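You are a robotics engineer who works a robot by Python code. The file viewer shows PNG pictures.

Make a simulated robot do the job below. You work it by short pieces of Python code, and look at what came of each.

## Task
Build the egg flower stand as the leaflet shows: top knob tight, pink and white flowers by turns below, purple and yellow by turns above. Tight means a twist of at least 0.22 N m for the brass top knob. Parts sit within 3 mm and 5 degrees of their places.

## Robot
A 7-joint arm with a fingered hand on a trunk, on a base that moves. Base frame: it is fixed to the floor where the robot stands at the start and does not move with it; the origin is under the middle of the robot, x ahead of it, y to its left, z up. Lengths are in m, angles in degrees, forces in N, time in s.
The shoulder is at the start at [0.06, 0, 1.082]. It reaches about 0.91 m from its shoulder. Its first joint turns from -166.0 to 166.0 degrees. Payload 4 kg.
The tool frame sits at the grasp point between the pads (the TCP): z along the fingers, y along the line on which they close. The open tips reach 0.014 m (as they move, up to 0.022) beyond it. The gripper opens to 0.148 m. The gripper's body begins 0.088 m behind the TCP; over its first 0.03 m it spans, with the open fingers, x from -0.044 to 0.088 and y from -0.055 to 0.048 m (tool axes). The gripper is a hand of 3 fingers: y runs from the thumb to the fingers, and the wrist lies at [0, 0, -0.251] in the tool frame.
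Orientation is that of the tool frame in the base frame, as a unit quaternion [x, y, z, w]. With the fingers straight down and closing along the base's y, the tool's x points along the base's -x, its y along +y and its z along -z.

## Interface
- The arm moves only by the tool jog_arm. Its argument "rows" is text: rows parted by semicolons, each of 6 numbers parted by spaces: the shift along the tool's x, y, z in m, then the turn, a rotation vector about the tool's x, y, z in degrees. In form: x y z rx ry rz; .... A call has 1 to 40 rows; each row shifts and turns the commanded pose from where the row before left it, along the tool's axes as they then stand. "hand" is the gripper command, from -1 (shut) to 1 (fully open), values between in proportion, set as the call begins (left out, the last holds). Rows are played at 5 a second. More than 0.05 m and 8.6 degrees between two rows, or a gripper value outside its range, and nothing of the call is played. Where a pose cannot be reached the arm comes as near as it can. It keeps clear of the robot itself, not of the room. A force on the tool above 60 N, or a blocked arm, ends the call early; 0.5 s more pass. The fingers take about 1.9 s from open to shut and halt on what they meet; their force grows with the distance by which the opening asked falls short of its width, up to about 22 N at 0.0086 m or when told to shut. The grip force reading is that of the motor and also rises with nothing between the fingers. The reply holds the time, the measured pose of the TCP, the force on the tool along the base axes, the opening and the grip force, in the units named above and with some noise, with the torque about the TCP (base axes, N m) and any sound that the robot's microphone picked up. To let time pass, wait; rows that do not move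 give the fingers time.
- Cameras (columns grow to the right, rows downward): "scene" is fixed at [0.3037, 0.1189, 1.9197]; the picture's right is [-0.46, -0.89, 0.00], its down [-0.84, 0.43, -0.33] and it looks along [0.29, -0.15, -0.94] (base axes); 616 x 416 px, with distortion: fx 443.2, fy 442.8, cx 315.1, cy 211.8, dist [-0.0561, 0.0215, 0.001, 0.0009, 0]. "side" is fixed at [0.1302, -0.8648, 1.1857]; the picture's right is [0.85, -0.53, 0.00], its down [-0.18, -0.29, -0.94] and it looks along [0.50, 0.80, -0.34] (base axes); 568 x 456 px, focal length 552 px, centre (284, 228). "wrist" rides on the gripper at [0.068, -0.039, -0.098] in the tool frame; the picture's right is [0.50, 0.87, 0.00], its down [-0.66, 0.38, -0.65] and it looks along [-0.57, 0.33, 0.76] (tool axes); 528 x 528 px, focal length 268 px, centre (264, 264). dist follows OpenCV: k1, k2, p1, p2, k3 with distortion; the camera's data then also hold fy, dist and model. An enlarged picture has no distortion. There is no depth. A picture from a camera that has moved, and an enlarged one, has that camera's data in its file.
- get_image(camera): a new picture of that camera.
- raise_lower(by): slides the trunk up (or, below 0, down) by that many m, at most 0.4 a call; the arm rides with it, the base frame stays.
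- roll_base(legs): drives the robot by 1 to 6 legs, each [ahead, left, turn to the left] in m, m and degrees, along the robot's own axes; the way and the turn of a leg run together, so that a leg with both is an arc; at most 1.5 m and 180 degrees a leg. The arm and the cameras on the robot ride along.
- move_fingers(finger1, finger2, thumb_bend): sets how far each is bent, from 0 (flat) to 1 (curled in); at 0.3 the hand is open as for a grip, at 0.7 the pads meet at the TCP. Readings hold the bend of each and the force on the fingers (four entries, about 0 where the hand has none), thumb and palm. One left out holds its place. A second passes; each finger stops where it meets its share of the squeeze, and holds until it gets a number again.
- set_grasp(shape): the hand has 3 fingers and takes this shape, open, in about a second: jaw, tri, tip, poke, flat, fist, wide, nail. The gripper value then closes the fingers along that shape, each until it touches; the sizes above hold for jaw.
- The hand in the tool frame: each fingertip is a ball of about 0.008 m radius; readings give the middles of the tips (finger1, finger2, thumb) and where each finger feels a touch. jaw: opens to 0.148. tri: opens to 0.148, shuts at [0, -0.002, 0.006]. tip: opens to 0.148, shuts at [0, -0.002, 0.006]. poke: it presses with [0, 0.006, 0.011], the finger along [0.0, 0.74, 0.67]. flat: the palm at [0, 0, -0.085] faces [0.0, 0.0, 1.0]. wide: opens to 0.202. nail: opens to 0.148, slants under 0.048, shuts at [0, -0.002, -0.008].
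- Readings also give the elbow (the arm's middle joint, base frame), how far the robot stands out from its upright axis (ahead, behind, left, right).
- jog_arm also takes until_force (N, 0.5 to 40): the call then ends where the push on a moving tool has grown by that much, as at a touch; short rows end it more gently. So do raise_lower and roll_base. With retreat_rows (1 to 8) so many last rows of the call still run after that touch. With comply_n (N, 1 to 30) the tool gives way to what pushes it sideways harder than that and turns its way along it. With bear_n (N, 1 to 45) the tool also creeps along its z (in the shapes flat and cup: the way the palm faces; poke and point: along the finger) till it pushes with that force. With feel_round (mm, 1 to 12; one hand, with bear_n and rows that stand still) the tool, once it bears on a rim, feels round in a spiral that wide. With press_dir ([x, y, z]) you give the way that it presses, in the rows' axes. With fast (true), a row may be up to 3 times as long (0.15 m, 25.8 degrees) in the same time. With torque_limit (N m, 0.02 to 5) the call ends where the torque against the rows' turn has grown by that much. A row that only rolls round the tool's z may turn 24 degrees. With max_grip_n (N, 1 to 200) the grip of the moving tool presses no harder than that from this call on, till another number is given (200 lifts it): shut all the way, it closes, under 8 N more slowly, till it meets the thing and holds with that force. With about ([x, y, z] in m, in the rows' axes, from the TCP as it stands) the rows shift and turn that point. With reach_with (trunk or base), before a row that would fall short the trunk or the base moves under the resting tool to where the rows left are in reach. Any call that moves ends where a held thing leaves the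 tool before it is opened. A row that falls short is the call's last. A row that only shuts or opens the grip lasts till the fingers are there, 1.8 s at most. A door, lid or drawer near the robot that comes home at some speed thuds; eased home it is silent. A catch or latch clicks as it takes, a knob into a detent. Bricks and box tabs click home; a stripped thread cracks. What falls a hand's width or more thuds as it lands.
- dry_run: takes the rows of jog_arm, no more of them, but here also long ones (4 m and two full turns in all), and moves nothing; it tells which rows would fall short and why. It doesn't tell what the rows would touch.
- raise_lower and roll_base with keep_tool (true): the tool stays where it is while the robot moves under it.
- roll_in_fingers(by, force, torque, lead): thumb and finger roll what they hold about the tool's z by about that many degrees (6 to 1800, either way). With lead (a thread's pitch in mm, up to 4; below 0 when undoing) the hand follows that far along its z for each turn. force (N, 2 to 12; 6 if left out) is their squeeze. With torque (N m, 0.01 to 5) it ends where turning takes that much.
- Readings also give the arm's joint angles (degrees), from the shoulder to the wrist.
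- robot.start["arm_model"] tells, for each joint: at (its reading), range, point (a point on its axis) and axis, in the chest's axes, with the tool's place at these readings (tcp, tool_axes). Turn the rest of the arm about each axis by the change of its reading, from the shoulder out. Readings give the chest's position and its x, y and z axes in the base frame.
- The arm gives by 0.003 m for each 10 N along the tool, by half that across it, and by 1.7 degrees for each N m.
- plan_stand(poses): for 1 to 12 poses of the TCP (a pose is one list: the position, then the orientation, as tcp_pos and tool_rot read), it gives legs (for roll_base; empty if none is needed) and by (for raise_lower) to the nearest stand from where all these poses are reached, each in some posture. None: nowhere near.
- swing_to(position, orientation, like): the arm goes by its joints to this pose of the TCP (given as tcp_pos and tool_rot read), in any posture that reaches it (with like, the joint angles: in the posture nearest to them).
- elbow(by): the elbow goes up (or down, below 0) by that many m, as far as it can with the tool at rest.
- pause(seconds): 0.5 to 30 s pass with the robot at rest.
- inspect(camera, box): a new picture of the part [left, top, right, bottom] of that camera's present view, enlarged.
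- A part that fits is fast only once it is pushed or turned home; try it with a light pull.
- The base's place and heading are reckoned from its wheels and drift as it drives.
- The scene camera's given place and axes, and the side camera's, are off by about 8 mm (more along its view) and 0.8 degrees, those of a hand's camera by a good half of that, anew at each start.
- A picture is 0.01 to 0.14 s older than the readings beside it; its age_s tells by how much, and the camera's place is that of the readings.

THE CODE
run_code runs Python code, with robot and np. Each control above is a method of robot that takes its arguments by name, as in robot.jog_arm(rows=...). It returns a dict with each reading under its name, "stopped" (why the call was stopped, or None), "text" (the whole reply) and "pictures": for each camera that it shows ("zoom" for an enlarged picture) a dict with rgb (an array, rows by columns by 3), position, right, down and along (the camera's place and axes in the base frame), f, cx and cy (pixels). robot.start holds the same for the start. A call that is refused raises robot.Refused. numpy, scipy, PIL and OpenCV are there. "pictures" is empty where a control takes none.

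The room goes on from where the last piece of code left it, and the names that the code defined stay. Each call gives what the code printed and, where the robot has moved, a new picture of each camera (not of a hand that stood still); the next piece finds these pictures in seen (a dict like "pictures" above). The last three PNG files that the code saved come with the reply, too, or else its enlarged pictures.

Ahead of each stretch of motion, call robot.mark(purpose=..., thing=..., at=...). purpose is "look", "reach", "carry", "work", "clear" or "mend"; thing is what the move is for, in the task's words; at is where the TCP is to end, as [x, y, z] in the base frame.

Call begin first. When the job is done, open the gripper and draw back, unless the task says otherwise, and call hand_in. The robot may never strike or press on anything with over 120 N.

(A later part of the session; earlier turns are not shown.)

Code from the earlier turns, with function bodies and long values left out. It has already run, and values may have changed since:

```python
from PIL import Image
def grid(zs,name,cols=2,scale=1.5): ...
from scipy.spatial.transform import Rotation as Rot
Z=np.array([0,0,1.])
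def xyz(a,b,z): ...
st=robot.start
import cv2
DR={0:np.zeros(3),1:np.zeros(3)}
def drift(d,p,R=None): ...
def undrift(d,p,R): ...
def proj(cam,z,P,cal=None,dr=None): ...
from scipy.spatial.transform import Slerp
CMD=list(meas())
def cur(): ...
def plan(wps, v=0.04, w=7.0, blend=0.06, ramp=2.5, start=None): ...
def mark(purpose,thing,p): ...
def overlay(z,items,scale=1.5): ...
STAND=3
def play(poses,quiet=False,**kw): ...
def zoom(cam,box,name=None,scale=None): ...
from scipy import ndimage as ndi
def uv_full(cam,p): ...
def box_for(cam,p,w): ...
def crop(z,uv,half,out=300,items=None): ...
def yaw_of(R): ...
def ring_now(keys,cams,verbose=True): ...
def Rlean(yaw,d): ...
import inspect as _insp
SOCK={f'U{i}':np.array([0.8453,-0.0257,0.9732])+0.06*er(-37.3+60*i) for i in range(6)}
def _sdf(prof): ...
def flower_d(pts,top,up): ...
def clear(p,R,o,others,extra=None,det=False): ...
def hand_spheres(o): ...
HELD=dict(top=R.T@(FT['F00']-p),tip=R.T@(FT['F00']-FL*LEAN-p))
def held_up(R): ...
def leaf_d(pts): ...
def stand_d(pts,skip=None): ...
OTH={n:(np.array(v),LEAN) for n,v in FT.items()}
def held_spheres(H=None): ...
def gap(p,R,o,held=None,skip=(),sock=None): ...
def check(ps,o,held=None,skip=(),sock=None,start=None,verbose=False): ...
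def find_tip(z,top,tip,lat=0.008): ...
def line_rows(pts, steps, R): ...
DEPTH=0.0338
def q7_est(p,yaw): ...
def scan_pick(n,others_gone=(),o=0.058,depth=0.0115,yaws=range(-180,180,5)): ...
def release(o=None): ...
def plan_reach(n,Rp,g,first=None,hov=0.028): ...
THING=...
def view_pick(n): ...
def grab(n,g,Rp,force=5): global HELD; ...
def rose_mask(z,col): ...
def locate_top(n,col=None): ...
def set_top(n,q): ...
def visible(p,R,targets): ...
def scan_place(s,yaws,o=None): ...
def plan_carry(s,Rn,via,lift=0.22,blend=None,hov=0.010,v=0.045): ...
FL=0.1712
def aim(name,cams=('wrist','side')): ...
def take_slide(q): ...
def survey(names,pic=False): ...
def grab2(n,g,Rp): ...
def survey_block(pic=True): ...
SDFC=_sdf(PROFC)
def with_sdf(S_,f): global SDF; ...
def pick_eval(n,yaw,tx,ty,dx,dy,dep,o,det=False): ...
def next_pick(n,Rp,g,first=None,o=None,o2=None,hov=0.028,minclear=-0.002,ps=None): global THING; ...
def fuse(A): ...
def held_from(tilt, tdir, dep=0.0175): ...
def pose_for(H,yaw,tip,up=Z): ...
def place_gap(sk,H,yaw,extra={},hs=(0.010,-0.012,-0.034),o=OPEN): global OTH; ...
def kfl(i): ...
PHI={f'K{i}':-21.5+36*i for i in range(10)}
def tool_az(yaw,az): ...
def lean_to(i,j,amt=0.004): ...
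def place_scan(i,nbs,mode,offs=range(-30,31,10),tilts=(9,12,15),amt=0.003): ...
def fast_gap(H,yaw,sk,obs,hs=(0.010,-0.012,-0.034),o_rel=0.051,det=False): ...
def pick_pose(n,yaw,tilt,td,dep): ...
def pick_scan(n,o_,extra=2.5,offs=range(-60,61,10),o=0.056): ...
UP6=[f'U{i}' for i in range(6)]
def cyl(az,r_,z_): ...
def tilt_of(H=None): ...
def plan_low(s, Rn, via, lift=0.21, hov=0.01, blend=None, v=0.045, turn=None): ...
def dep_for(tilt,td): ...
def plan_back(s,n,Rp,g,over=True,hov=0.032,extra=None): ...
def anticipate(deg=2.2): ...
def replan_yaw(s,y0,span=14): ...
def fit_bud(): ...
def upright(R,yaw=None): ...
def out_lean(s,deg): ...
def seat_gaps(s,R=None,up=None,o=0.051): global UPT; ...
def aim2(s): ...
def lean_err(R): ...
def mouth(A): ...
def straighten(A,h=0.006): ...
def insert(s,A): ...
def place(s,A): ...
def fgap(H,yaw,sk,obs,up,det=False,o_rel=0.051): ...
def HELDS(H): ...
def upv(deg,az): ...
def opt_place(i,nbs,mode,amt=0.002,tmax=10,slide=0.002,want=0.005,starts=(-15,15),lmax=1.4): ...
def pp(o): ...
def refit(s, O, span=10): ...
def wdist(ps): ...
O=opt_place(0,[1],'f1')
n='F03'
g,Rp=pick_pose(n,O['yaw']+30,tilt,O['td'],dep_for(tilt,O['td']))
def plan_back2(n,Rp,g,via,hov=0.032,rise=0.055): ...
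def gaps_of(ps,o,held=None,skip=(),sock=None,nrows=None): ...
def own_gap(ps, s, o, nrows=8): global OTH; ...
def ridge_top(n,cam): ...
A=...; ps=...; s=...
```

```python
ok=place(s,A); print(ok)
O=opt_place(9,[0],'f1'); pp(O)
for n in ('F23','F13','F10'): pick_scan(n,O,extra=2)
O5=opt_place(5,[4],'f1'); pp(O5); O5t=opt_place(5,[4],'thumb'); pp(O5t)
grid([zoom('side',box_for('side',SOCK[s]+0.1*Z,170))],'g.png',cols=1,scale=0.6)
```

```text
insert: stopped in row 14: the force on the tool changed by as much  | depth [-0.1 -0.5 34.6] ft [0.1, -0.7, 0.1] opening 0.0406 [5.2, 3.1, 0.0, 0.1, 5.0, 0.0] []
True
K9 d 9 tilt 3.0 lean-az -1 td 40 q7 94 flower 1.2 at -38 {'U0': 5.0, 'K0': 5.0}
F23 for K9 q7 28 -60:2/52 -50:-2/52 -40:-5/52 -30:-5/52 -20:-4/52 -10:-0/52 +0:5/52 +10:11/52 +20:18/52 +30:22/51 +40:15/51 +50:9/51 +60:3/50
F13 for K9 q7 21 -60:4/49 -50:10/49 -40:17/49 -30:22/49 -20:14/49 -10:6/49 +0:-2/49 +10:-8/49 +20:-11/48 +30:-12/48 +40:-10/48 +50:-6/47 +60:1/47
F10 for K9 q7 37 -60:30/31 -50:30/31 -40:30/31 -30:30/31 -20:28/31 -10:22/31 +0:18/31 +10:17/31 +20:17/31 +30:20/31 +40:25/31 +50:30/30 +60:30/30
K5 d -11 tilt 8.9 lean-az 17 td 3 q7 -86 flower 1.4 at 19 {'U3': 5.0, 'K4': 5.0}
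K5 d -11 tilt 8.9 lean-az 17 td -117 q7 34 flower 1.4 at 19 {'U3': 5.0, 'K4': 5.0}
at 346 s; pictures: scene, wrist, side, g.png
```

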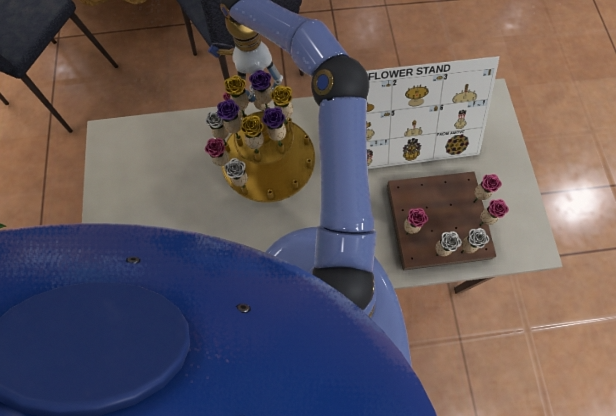

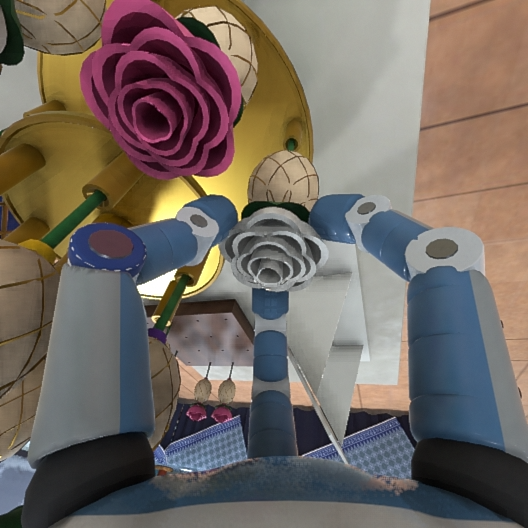

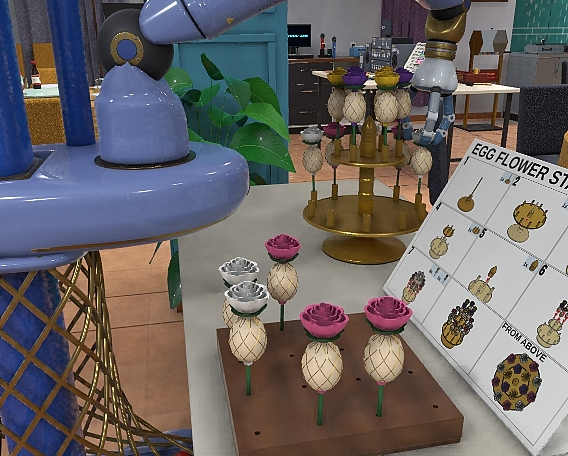

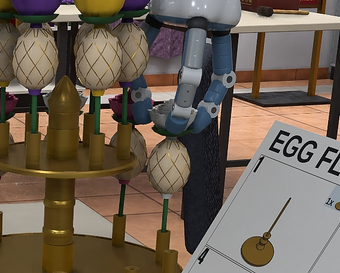

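```python
def best_back(n,Rp,g,rest,t0=0.03,dazs=(-16,-8,0,8),rs=(0.15,0.165),o=0.055):
    best=None
    for daz in dazs:
        for r_ in rs:
            ps=plan_back2(n,Rp,g,[(cyl(PHI[s]+daz,r_,cur()[0][2]+0.05),t0)]+rest,rise=0.04)
            if wdist(ps)>0.656: continue
            G=gaps_of(ps,o,skip=(s,),nrows=8); Go=own_gap(ps,s,o,nrows=5)
            sc=np.minimum(G[2:],0.012).mean()+G[2:].min()+2*min(0,Go.min()-0.0005)-0.0001*abs(daz-dazs[0])*0.3-0.02*r_
            if best is None or sc>best[0]: best=(sc,ps,daz,r_,Go)
    print('retreat',best[2:4],np.round(best[4]*1000,1),round(wdist(best[1]),3)); return best[1]
n='F23'; tilt=8; g,Rp=pick_pose(n,O['yaw']+25,tilt,O['td'],dep_for(tilt,O['td']))
ps=best_back(n,Rp,g,[(cyl(283,0.185,1.075),0.3)])
next_pick(n,Rp,g,o=0.052,o2=0.057,ps=ps,minclear=0.001); print(st['elbow'])
```

```text
retreat (0, 0.165) [ 2.2  2.7  7.1 21.7 37. ] 0.634
21 every row is in reach
gaps mm: 4 4 15 28 14 15 38 43 44 53 66 82 101 122 142 120 105 75 41 22 16 | least [(1, 4.1, 'U1', 'finger3'), (0, 4.2, 'U1', 'finger3'), (4, 13.9, 'U0', 'finger3')]
released: opening 0.0501 finger forces [0.1, 0.0, 0.1, 0.0, 0.0, 0.0] touch None None
hover: None [ 0.2  0.5 32.9] 0.0553 [85.3, 51.8, 44.6, 88.5, -45.1, 66.0, 36.6] 352.1 []
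[0.3538, -0.271, 1.3432]
at 352 s; pictures: scene, wrist, side, g.png
```

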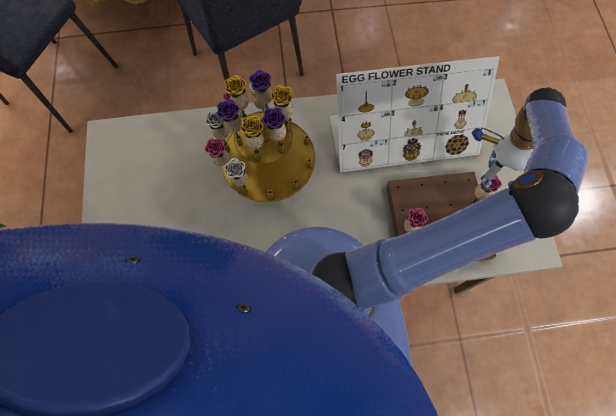

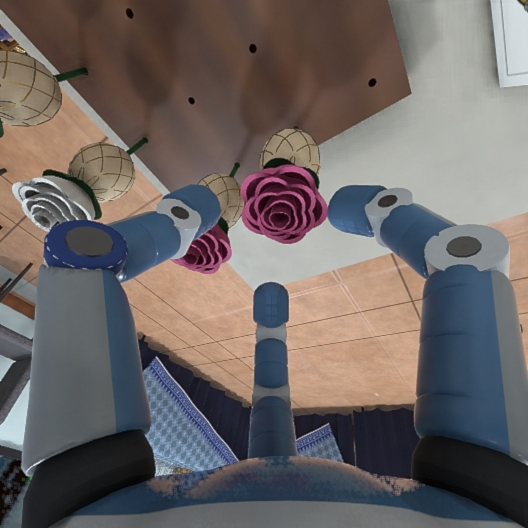

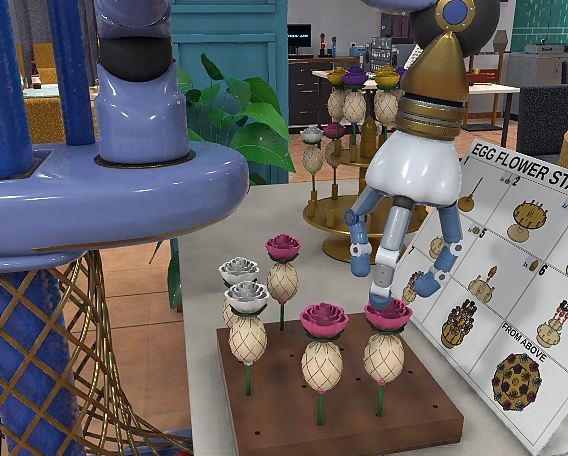

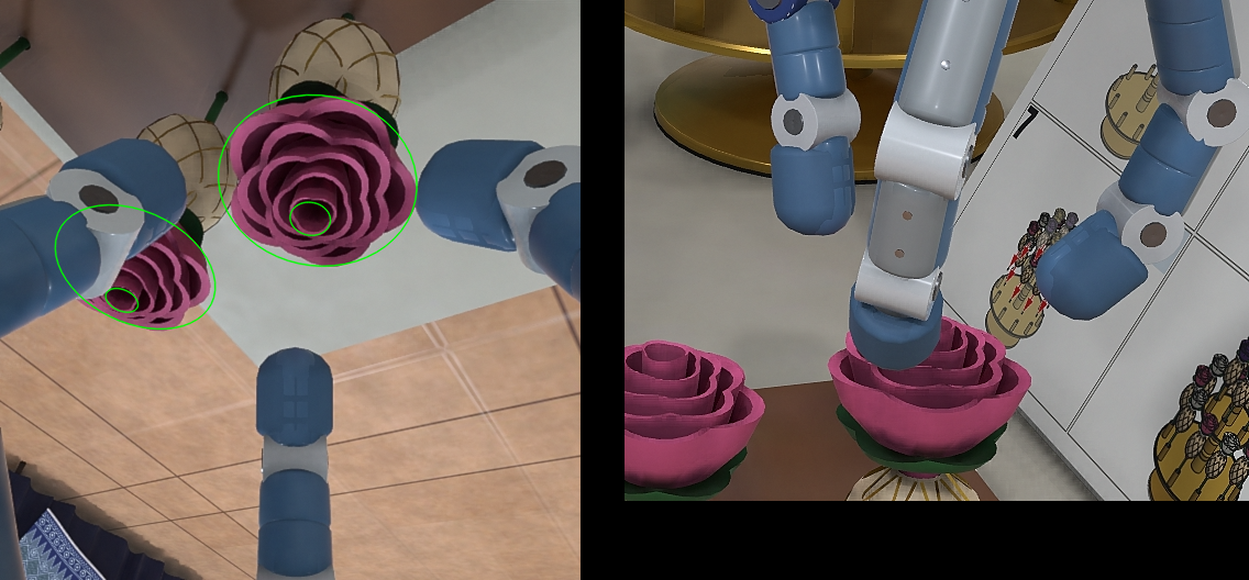

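```python
survey(UP6+['K2','K3','K4']); OTH['K0']=lean_to(9,0,0.003)
if grab2(n,g,Rp):
    print(np.round(tilt_of(),1)); anticipate(1.4); s='K9'; y,UPT=refit(s,O); Rn=upright(cur()[1],y)
    ps,tgt,c=plan_low(s,Rn,[cyl(277,0.18,0.895)],lift=0.21,blend=[0.07,0.05]); print(wdist(ps))
    if c>0.003 and wdist(ps)<0.657:
        mark('carry',THING,tgt-(DEPTH+0.01)*Z); r=play(ps); print(r['elbow']); t_=ridge_top('K0','wrist'); A=aim2(s)
        if t_: grid([t_],'t.png',cols=1,scale=0.7)
```

```text
U0 [-1.8  6.7] 0.96 | U1 [4.4 2.4] 0.95 | U2 [-2.   4.2] 0.94 | U3 [-4.  -1.7] 0.95 | U4 [-1.   7.7] 0.94 | U5 [-4.3  4.6] 0.94 | K2 [5.  2.1] 0.96 | K3 [-4.4  5.7] 0.94 | K4 [-8.2  4.2] 0.97 | 
down: None [-0.7 -0.9 -0.7] [-0.5, 0.0, -0.2] [0.0, 0.0, 0.0, 0.0, 0.0, 0.0] None
shut: opening 0.039 forces [5.4, 5.0, 0.0, 0.0, 4.4, 0.0] ft [0.23, -0.03, 0.55] 
 tips [[0.0253, 0.0149, 0.0056], [-0.0255, 0.0138, 0.0056], [-0.0002, -0.028, 0.0056]] 
 touch [[0.0202, 0.0124, 0.0064], [-0.0188, 0.013, 0.0042], [-0.0004, -0.0221, 0.0055]]
   contact below top 21.3 r 23.1   contact below top 15.0 r 24.1   contact below top 15.2 r 21.2
slide 1.2 mm, score 0.85 (next 0.37), aside 2.8
[ 8. 40.]
place yaw 163.7 (planned 161.5), flower lean 1.5 {'U0': 3.4, 'K0': 3.4}
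21 every row is in reach
gaps mm: 18 22 20 20 32 37 51 85 119 140 115 90 66 41 16 -4 8 26 12 8 7 | least [(15, -3.7, 'leaflet', 'held'), (20, 6.5, 'U0', 'finger3'), (19, 7.6, 'U0', 'finger3')]
0.552355582780915
at 355 s; pictures: scene, wrist, side, 768_zoom.png, 769_zoom.png, 774_zoom.png
```

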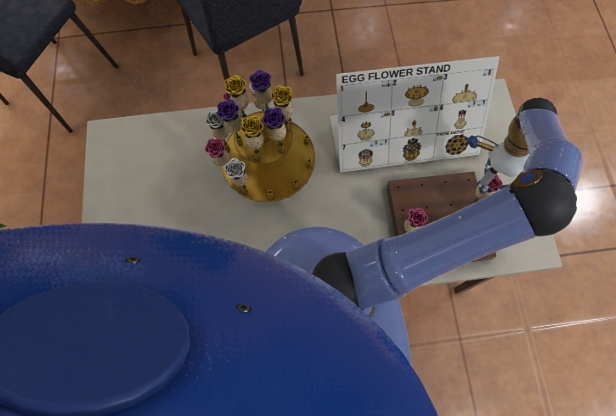

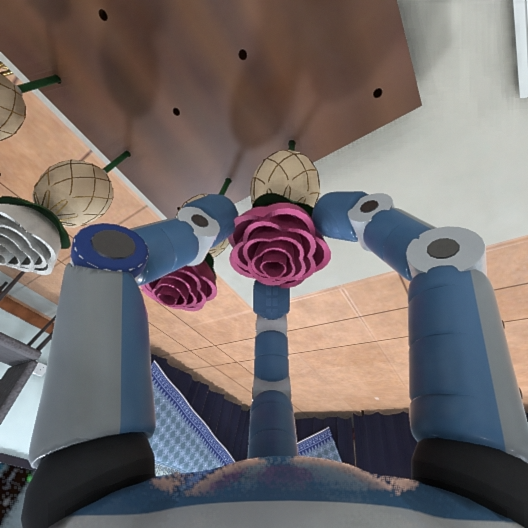

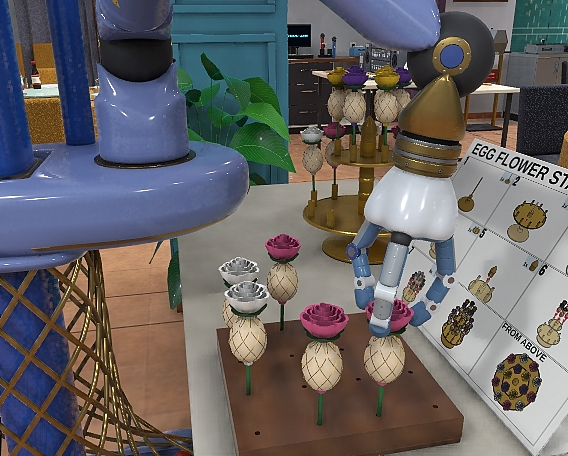

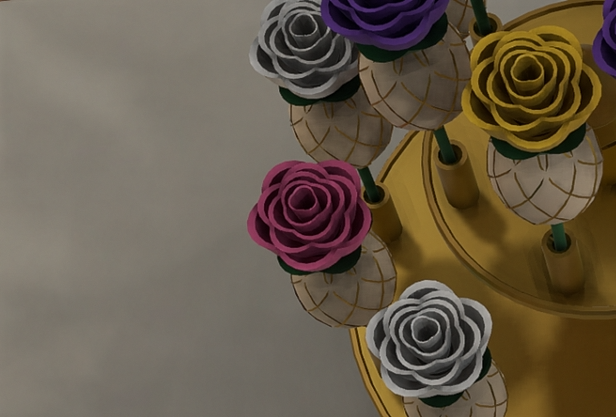

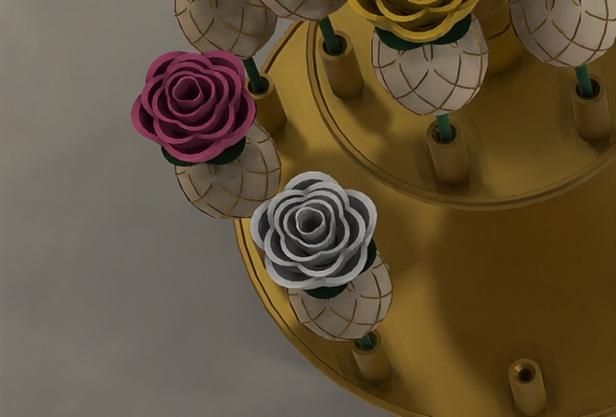

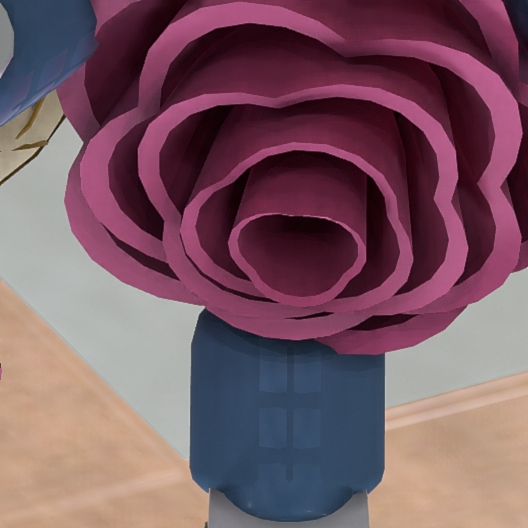

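```python
def tiny(): Image.new('RGB',(8,8)).save('n.png')
tiny()
ps,tgt,c=plan_low(s,Rn,[cyl(262,0.18,0.975),cyl(293,0.158,0.90)],lift=0.21,turn=[0.9,1],blend=[0.07,0.06,0.03])
if c>0.003 and wdist(ps)<0.657:
    mark('carry',THING,tgt-(DEPTH+0.01)*Z); r=play(ps); print(r['elbow']); t_=ridge_top('K0','wrist'); A=aim2(s)
    if t_: grid([t_],'t.png',cols=1,scale=0.7)
```

```text
22 every row is in reach
gaps mm: 18 22 20 20 32 37 50 84 119 145 145 127 108 89 69 46 38 42 28 14 8 7 | least [(21, 6.5, 'U0', 'finger3'), (20, 8.5, 'U0', 'finger3'), (19, 14.3, 'U0', 'finger3')]
stopped: None | time: 360.2 | tcp_pos: [0.9046, -0.1254, 1.023] | tool_rot: [0.988, -0.143, -0.034, -0.056] | ft_force: [-0.4, 0.9, -0.4] | wrist_torque: [-0.01, 0.01, 0.01] | opening: 0.0395 | finger_force: 4.9 | bend: [0.59, 0.59, 0.6] | finger forces: [5.3, 4.8, 0.1, 0.0, 3.4, 0.0] | joint angles: [25.6, 47.4, 47.9, 80.4, -28.5, 70.5, 109.8]
   track err mm/deg [0.13 0.31 0.03] [-0.08 -0.23 -0.16] {"joints allow a turn about the tool's z of": [110.0, -300.0]}
[0.607, -0.1682, 1.3657]
K0 by wrist [ 4.  -3.2] score 0.90 next 0.41
slide 1.0 mm, score 0.83 (next 0.38), aside 0.4
socket by wrist [-1.  -0.7  0. ] score 0.64
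wrist: tip - socket [ 3.   0.4 11. ] width 4.8
side: tip right of socket 2.2 above 11.7 L 0.1705 width 4.4 n [ 0.69 -0.73  0.  ]
lean of flower 1.74 deg [-0.019 -0.024  1.   ] top in tool [ -0.5   0.9 -14.1]
fused [ 3.2  0.4 11.5]
tilt [ 7. 36.] gaps if seated {'U0': (3.4, 'f3'), 'K0': (6.5, 'f3')}
at 360 s; pictures: scene, wrist, side, n.png, a.png, t.png
```

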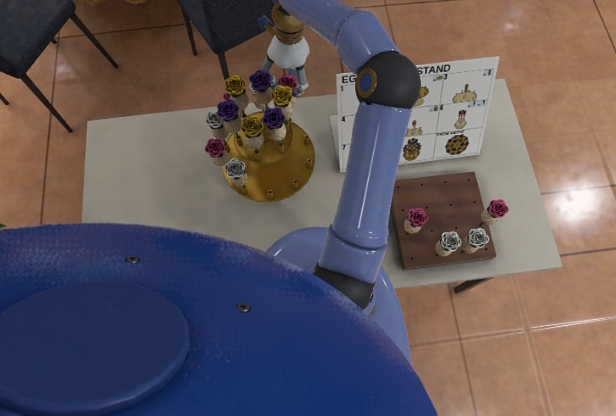

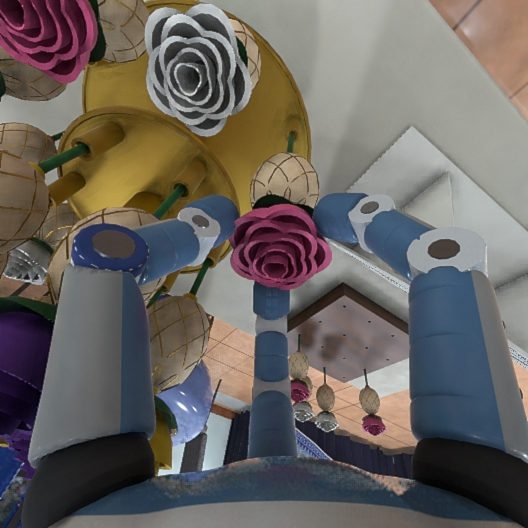

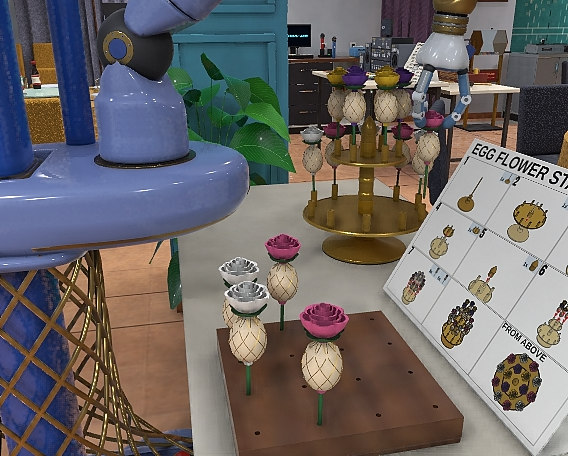

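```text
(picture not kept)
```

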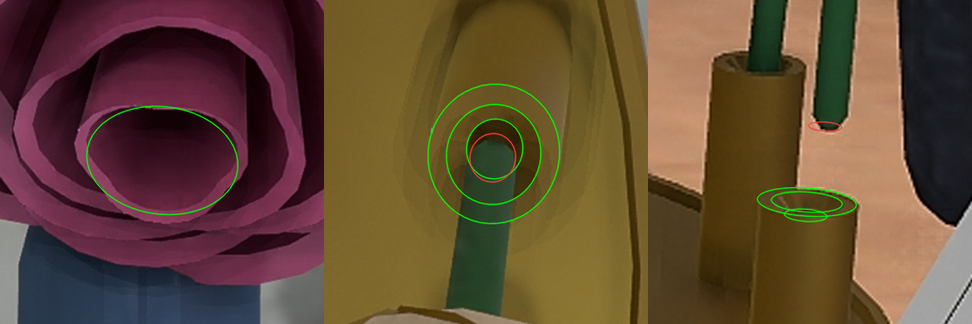

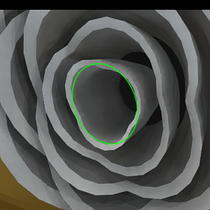

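```python
ok=place(s,A); print(ok); tiny()
O=opt_place(5,[4],'thumb'); pp(O)
for n in ('F13','F10'): pick_scan(n,O,extra=2)
```

```text
insert: stopped in row 13: the force on the tool changed by as much  | depth [-2.5 -0.6 33. ] ft [-0.5, 0.3, -0.8] opening 0.0395 [5.5, 4.7, 0.0, 0.0, 2.9, 0.0] []
True
K5 d -10 tilt 9.0 lean-az 18 td -118 q7 33 flower 1.3 at 26 {'U3': 5.0, 'K4': 5.0}
F13 for K5 q7 -56 -60:18/42 -50:13/43 -40:10/43 -30:10/44 -20:14/45 -10:19/46 +0:27/46 +10:30/47 +20:30/48 +30:30/49 +40:30/50 +50:30/50 +60:26/51
F10 for K5 q7 -41 -60:13/24 -50:14/25 -40:18/25 -30:24/25 -20:30/26 -10:30/27 +0:30/28 +10:30/28 +20:26/29 +30:19/30 +40:13/31 +50:11/32 +60:11/32
at 363 s; pictures: scene, wrist, side, n.png
```

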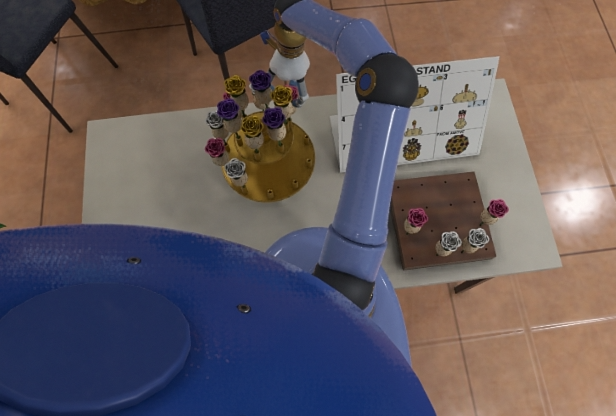

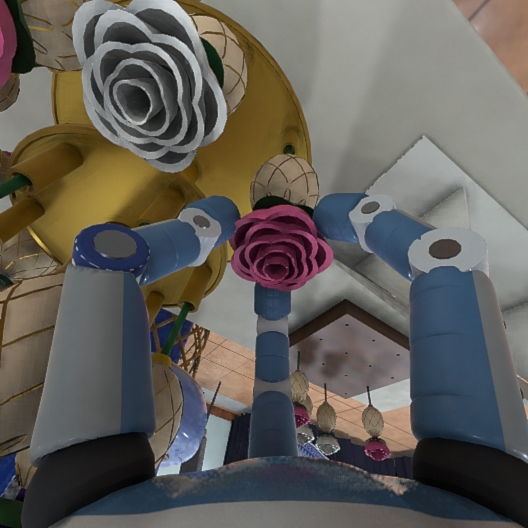

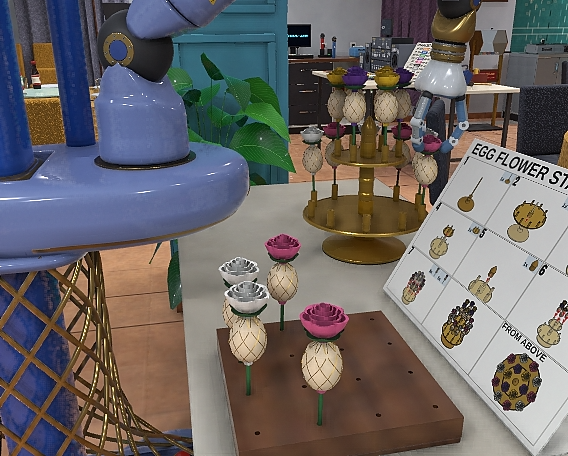

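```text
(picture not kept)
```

```python
n='F13'; tilt=11; g,Rp=pick_pose(n,O['yaw']-10,tilt,O['td'],dep_for(tilt,O['td']))
ps=best_back(n,Rp,g,[(cyl(262,0.235,1.075),0.2)])
next_pick(n,Rp,g,o=0.052,o2=0.057,ps=ps,minclear=0.001); print(st['elbow'])
```

```text
retreat (0, 0.165) [ 2.6  2.4 10.  24.8 29.7] 0.578
20 every row is in reach
gaps mm: 5 5 13 35 30 30 45 63 83 103 126 152 147 139 119 101 71 38 19 13 | least [(0, 4.7, 'U0', 'finger3'), (1, 5.2, 'U0', 'finger3'), (19, 13.2, 'F13', 'finger3')]
released: opening 0.0506 finger forces [0.0, 0.0, 0.1, 0.0, 0.0, 0.0] touch None None
hover: None [ 0.7 -0.1 33.4] 0.0563 [115.1, 51.7, 60.2, 105.8, -47.6, 49.8, -13.4] 368.9 []
[0.2315, -0.2098, 1.3474]
at 369 s; pictures: scene, wrist, side, g.png
```

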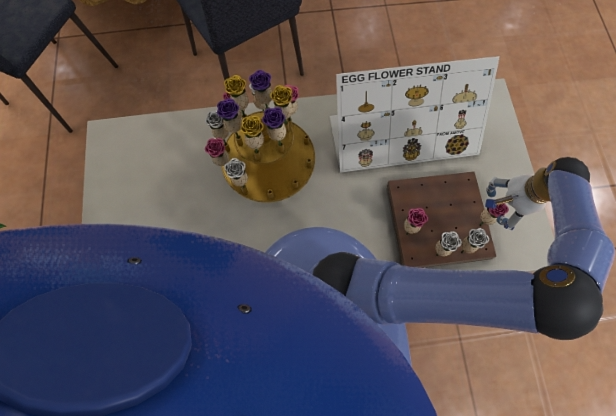

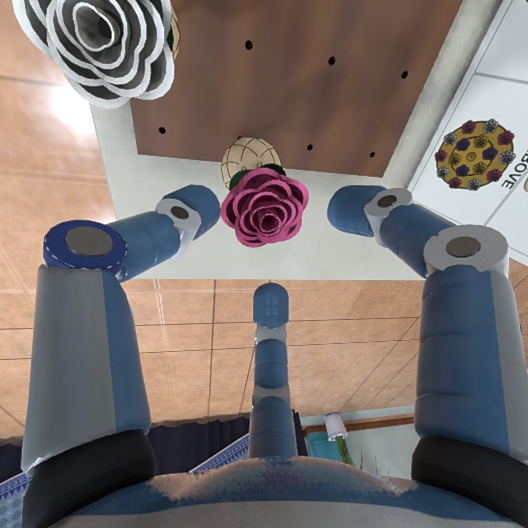

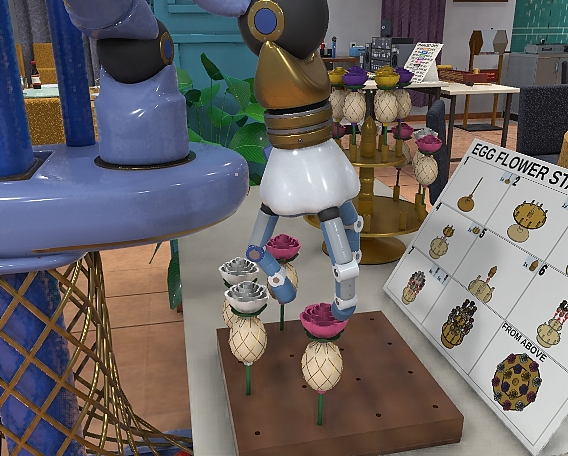

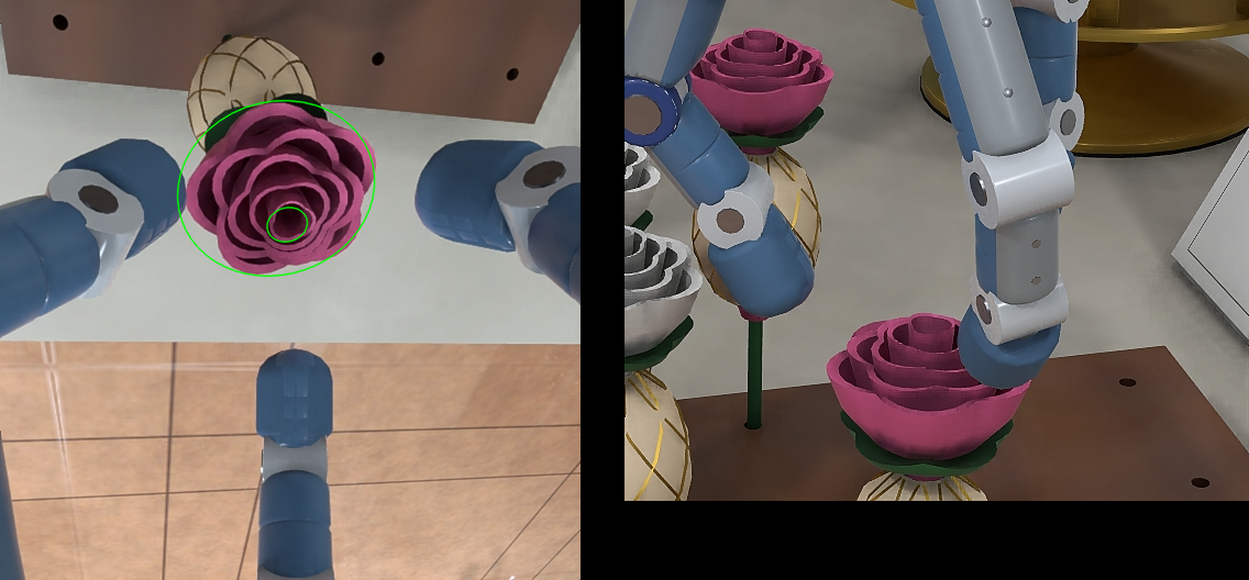

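```python
def wmin(ps): return min(np.linalg.norm(a-0.251*b[:,2]-[0.405,0.006,1.151]) for a,b in ps)
survey(UP6+['K2','K3','K4']); tiny()
if grab2(n,g,Rp):
    print(np.round(tilt_of(),1)); anticipate(2.0); s='K5'; y,UPT=refit(s,O); Rn=upright(cur()[1],y)
    ps,tgt,c=plan_low(s,Rn,[cyl(205,0.195,0.955),cyl(175,0.16,0.895)],lift=0.215,turn=[0.9,1],blend=[0.07,0.06,0.03]); print(wmin(ps))
    if c>0.003 and wmin(ps)>0.262:
        mark('carry',THING,tgt-(DEPTH+0.01)*Z); r=play(ps); print(r['elbow']); A=aim2(s)
```

```text
U0 [-1.7  6.9] 0.96 | U1 [4.4 2.4] 0.96 | U2 [0.3 3.6] 0.95 | U3 [-4.  -1.7] 0.95 | U4 [-1.   7.6] 0.95 | U5 [-4.4  5.1] 0.95 | K2 [4.6 1.4] 0.96 | K3 [-5.   6.3] 0.94 | K4 [-8.2  3.8] 0.97 | 
down: None [-0.8 -0.2 -0.1] [1.0, 0.0, -0.3] [0.0, 0.0, 0.0, 0.0, 0.0, 0.1] None
shut: opening 0.0407 forces [4.7, 4.9, 0.1, 0.0, 4.8, 0.1] ft [0.03, -0.01, 0.27] 
 tips [[0.0237, 0.0133, 0.0057], [-0.0256, 0.014, 0.0064], [0.0002, -0.0276, 0.0062]] 
 touch [[0.0185, 0.0106, 0.0042], [-0.02, 0.0102, 0.0042], [-0.0013, -0.0226, 0.0049]]
   contact below top 13.6 r 19.7   contact below top 17.0 r 23.0   contact below top 21.5 r 23.1
slide 1.5 mm, score 0.88 (next 0.51), aside -3.2
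[  10.9 -117.8]
place yaw 237.4 (planned 238.3), flower lean 1.5 {'U3': 4.0, 'K4': 4.0}
22 every row is in reach
gaps mm: 26 30 39 49 58 69 72 79 88 65 59 60 77 106 106 68 43 39 19 8 5 5 | least [(21, 4.6, 'U3', 'finger1'), (20, 5.3, 'U3', 'finger1'), (19, 8.5, 'U3', 'finger1')]
0.2815492758220219
stopped: None | time: 376.8 | tcp_pos: [0.7332, 0.0171, 1.0205] | tool_rot: [0.874, 0.477, 0.072, 0.05] | ft_force: [-0.6, -0.6, -1.0] | wrist_torque: [0.0, -0.02, 0.0] | opening: 0.0399 | finger_force: 5.6 | bend: [0.61, 0.59, 0.59] | finger forces: [2.3, 4.2, 0.0, 0.0, 4.6, 0.0] | joint angles: [95.4, -4.0, 117.6, 137.3, 4.1, 30.8, 31.5]
   track err mm/deg [-0.12  0.51 -0.45] [-0.18  0.26 -0.19] {"joints allow a turn about the tool's z of": [200.0, -200.0]}
[0.4512, 0.0251, 1.4892]
slide 4.5 mm, score 0.91 (next 0.53), aside -2.0
socket by wrist [ 0.5 -1.2  0. ] score 0.88
wrist no tip
side: tip right of socket 4.6 above 20.1 L 0.1655 width 4.1 n [ 0.82 -0.57  0.  ]
at 377 s; pictures: scene, wrist, side, n.png, a.png
```

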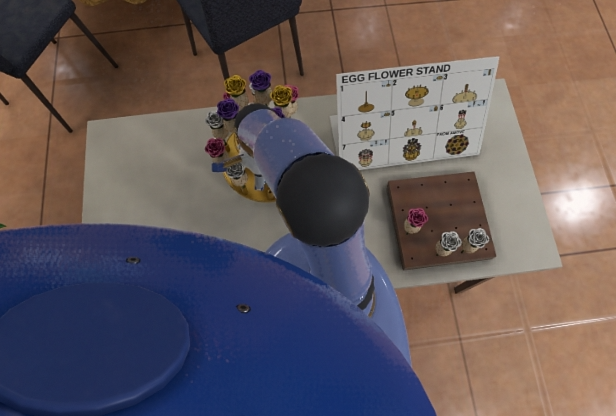

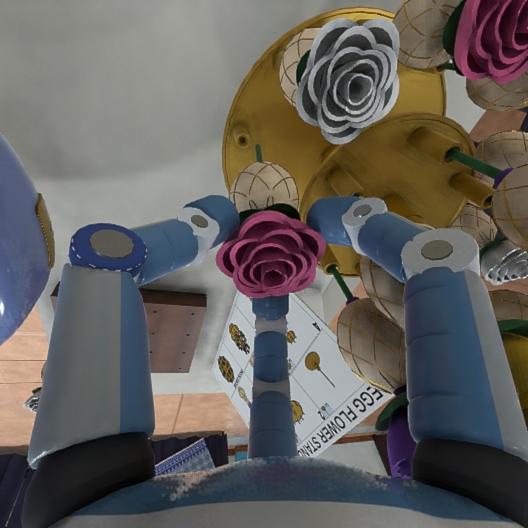

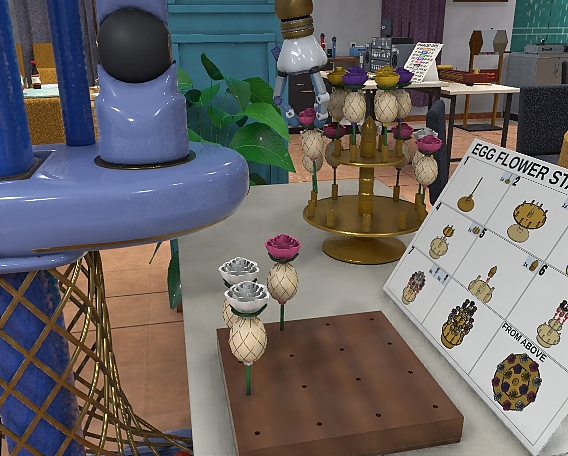

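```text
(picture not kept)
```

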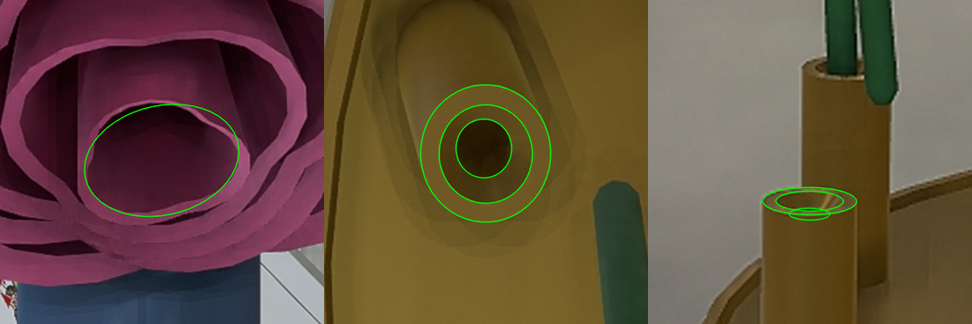

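```python
find_tip.__defaults__=(0.02,)
A=aim(s,cams=('wrist',)); find_tip.__defaults__=(0.008,)
A=aim2(s); print(st['touch'],st['fingertips'])
y,up=refit(s,O,span=45); print(upv(0,0),np.round(up,3))
```

```text
slide -0.0 mm, score 0.91 (next 0.43), aside 0.0
socket by wrist [ 0.5 -1.2  0. ] score 0.88
wrist: tip - socket [11.4 -1.  15.1] width 4.7
lean of flower 6.26 deg [-0.108  0.016  0.994] top in tool [ -0.6   0.6 -19.1]
slide 0.7 mm, score 0.91 (next 0.43), aside 0.0
socket by wrist [ 0.5 -1.2  0. ] score 0.88
wrist: tip - socket [11.5 -0.7 15.8] width 4.4
side: tip right of socket 10.6 above 13.8 L 0.1732 width 4.5 n [ 0.82 -0.58  0.  ]
lean of flower 6.37 deg [-0.109  0.019  0.994] top in tool [ -0.    0.2 -19.8]
fused [11.7 -1.1 14.6]
tilt [   4. -127.] gaps if seated {'U3': (-5.1, 'palm'), 'U4': (11.9, 'palm'), 'K4': (0.3, 'f1')}
[[0.0166, 0.0098, 0.0042], [-0.0205, 0.01, 0.0033], [-0.0013, -0.0221, 0.0045]] [[0.0211, 0.0132, 0.0049], [-0.0256, 0.014, 0.0064], [-0.0001, -0.0268, 0.0057]]
place yaw 241.1 (planned 238.3), flower lean 1.5 {'U3': -4.1, 'K4': -1.8}
[0. 0. 1.] [-0.026  0.005  1.   ]
at 377 s; pictures: a.png
```

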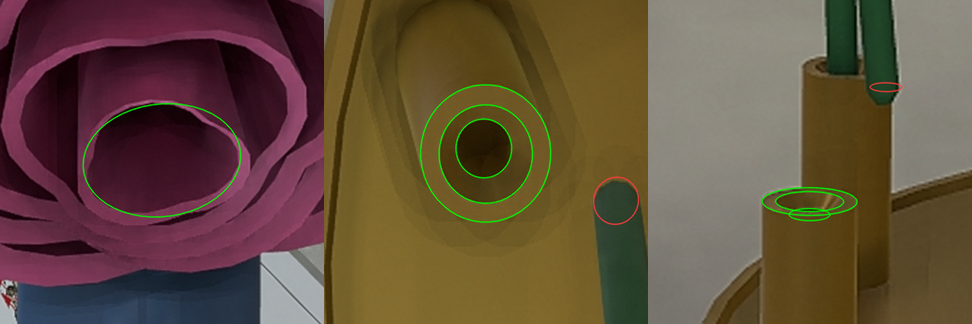

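```python
def poke_plan(A,Rn,upf,h0=0.005):
    # hand keeps the orientation Rn; the tip goes in as the flower now leans, then the grip moves over the socket
    u0=held_up(Rn); c_t=HELD['top']+0.02*(HELD['tip']-HELD['top'])/FL; Lc=FL-0.02; m=A['Sw']; pts=[]
    for h,f in ((h0,0),(0.001,0),(-0.003,0),(-0.007,0),(-0.010,0.25),(-0.013,0.5),(-0.016,0.75),(-0.019,1),(-0.024,1),(-0.028,1),(-0.031,1),(-0.033,1),(-0.035,1),(-0.037,1),(-0.039,1)):
        u=u0*(1-f)+upf*f; u/=np.linalg.norm(u); tip=m+h*Z+(u-Z)*(h+min(-h/2,0.017) if h<0 else h)
        pts.append(tip+Lc*u-Rn@c_t)
    return [undrift(DR[STAND],q,Rn) for q in pts]
UPT=up; p,R=cur(); ps=poke_plan(A,R,UPT); check(ps,0.043,sock=s); print(gap(*drift(DR[STAND],*ps[-3]),0.052,sock=s))
r=play(plan([drift(DR[STAND],*ps[0])],v=0.006,ramp=0.01),quiet=True); A=aim2(s); print(st['touch'],st['finger forces'])
```

```text
gaps mm: 9 13 13 13 10 8 6 4 5 5 5 4 3 2 1 | least [(14, 1.4, 'K4', 'finger1'), (13, 2.3, 'K4', 'finger1'), (12, 3.4, 'K4', 'finger1')]
(0.0011189598609010198, 'K4', 'finger1')
slide 0.6 mm, score 0.92 (next 0.40), aside -0.4
socket by wrist [-0.1 -0.9  0. ] score 0.69
wrist: tip - socket [-0.6  0.7  5.4] width 4.6
side: tip right of socket -0.3 above 4.0 L 0.1725 width 4.4 n [ 0.82 -0.57  0.  ]
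lean of flower 6.53 deg [-0.113  0.016  0.994] top in tool [ -0.1  -0.2 -20.4]
fused [-0.5  0.4  4.6]
tilt [   3.8 -123.8] gaps if seated {'U3': (-6.1, 'palm'), 'U4': (11.8, 'palm'), 'K4': (-0.5, 'f1')}
[[0.0168, 0.0096, 0.0043], [-0.0203, 0.0101, 0.0043], [-0.0012, -0.0223, 0.0044]] [2.4, 4.4, 0.0, 0.0, 4.7, 0.0]
at 378 s; pictures: scene, wrist, side, a.png
```

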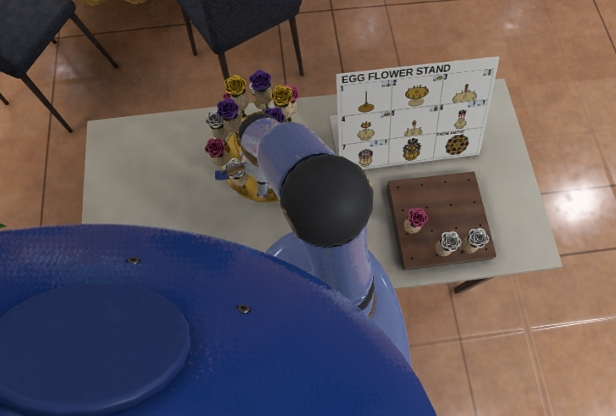

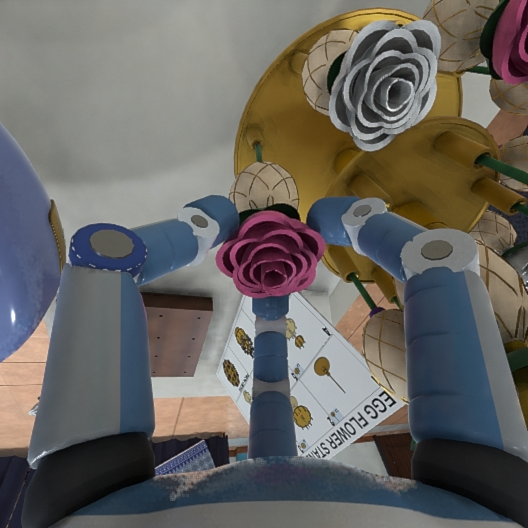

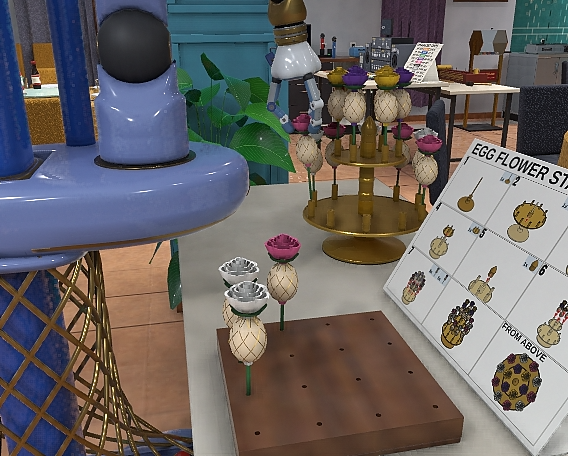

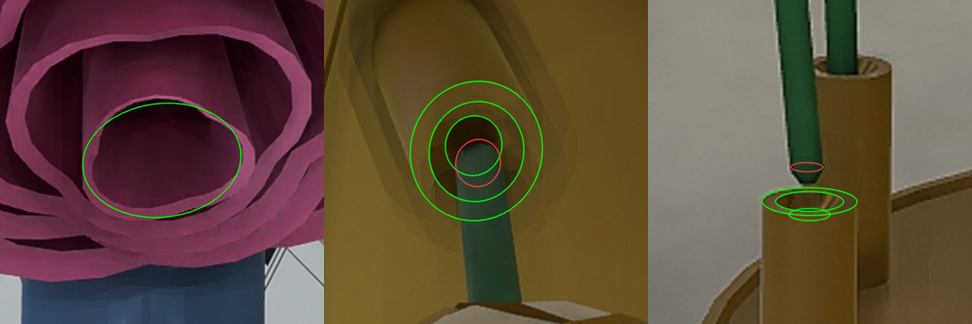

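```python
def poke(s,A,skip=1):
    p,R=cur(); ps=poke_plan(A,R,UPT)[skip:]; z0=(p+R@HELD['tip'])[2]-A['Sw'][2]
    r=play(ps,until_force=2.5,quiet=True); d=(p-cur()[0])[2]-z0
    print('poke:',(r['stopped'] or '')[:60],'| depth %.1f'%(d*1000),'ft',r['ft_force'],'opening',r['opening'],r['finger forces'],r.get('touch'),[l for l in r['text'].split('\n') if 'sound' in l])
    OTH[s]=(SOCK[s]-0.017*Z+(FL-DEPTH+0.017)*UPT,UPT.copy()); return d>0.030
ok=poke(s,A); print(ok)
def view_seat(s):
    top,up=OTH[s]; z=zoom('side',box_for('side',SOCK[s]+0.075*Z,140)); zw=zoom('wrist',[164,100,364,300])
    grid([overlay(z,[('circ',top-h*up,r_,(0,255,0)) for h,r_ in ((0,0.005),(0.0715,0.0216),(0.106,0.004))],1),zw],'g.png',cols=2,scale=1)
view_seat(s)
```

```text
poke: stopped in row 14: the force on the tool changed by as much  | depth 34.4 ft [-0.3, 0.1, -1.2] opening 0.0397 [1.4, 2.8, 0.0, 0.0, 3.0, 0.0] [[0.018, 0.0098, 0.0034], [-0.0195, 0.01, 0.0043], [-0.0002, -0.0209, 0.0051]] []
True
at 381 s; pictures: scene, wrist, side, g.png
```

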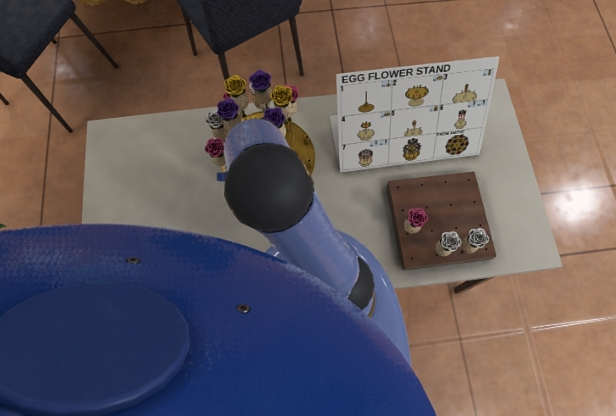

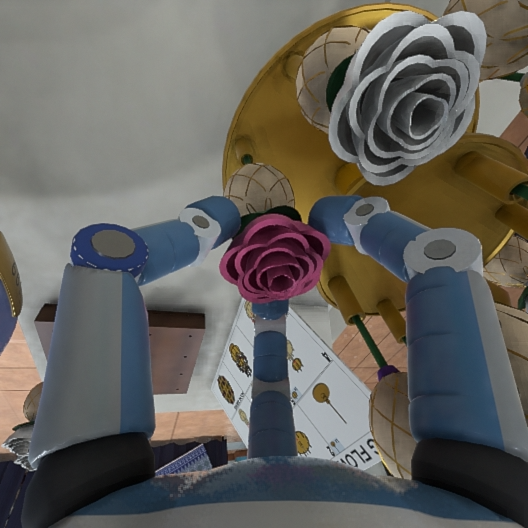

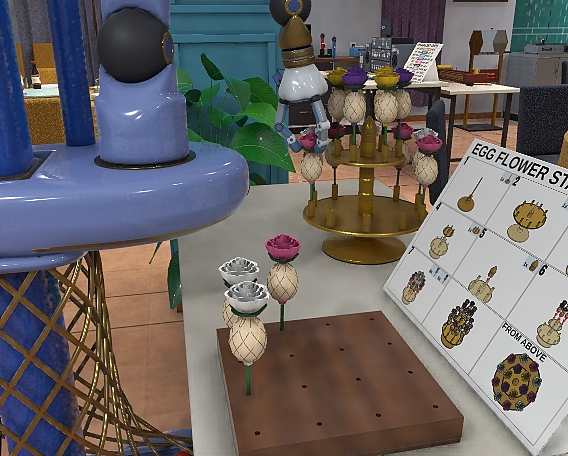

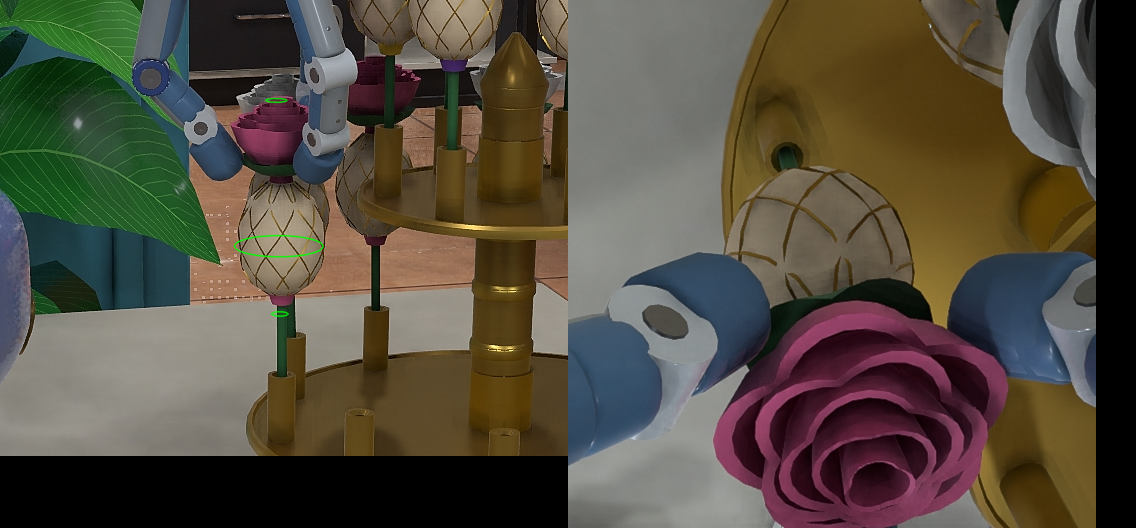

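```python
O=opt_place(6,[5],'thumb',tmax=8); pp(O); tiny()
for n in ('F01','F02'): pick_scan(n,O,extra=1)
O7=opt_place(7,[6],'thumb',tmax=8); pp(O7)
O8=opt_place(8,[7,9],'thumb',tmax=8,starts=(-30,30)); pp(O8)
```

```text
K6 d -12 tilt 8.0 lean-az -5 td -97 q7 -13 flower 1.4 at 1 {'U4': 4.3, 'K5': 4.4}
F01 for K6 q7 -92 -60:-5/29 -50:-5/29 -40:-4/30 -30:-1/30 -20:5/31 -10:11/32 +0:18/32 +10:21/33 +20:13/34 +30:6/34 +40:-2/35 +50:-7/35 +60:-11/35
F02 for K6 q7 -96 -60:18/35 -50:21/36 -40:14/36 -30:7/37 -20:1/38 -10:-3/38 +0:-5/39 +10:-5/40 +20:-3/40 +30:1/41 +40:6/41 +50:13/42 +60:19/42
K7 d -10 tilt 8.0 lean-az 20 td -120 q7 -59 flower 1.4 at 61 {'U4': 4.5, 'K6': 4.5}
K8 d 35 tilt 7.8 lean-az 28 td -82 q7 -141 flower 1.3 at 48 {'U5': 5.0, 'K7': 5.0}
at 381 s; pictures: n.png
```

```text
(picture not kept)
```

```python
src=_insp.getsource(best_back).replace("t0=0.03,","t0=0.03,rise=0.04,").replace("rise=0.04)","rise=rise)").replace("cur()[0][2]+0.05)","cur()[0][2]+rise+0.01)").replace("if wdist(ps)>0.656:","if wdist(ps)>0.656 or wmin(ps)<0.26:"); exec(src,globals())
n='F01'; tilt=9; g,Rp=pick_pose(n,O['yaw'],tilt,O['td'],dep_for(tilt,O['td'])-0.001)
ps=best_back(n,Rp,g,[(cyl(202,0.185,1.065),0.3),(np.array(xyz(0.60,-0.01,1.07)),0.7)],rise=0.047,dazs=(14,7,0),rs=(0.145,0.16)); print(wmin(ps))
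next_pick(n,Rp,g,o=0.053,o2=0.057,ps=ps,minclear=0.0); print(st['elbow'])
```

```text
retreat (0, 0.16) [ 1.   1.   5.6 26.2 40.9] 0.338
0.2764746492987808
17 every row is in reach
gaps mm: 4 3 9 23 26 34 52 89 158 137 125 122 102 74 42 22 16 | least [(1, 3.4, 'U3', 'palm'), (0, 3.8, 'K4', 'finger1'), (2, 9.2, 'U3', 'finger1')]
released: opening 0.0521 finger forces [0.1, 0.0, 0.1, 0.0, 0.0, 0.1] touch None None
hover: None [ 0.7 -0.6 31.6] 0.0568 [140.5, 74.9, 89.7, 134.0, -74.3, 73.6, -31.6] 386.1 []
[0.1083, -0.133, 1.2431]
at 386 s; pictures: scene, wrist, side, g.png
```

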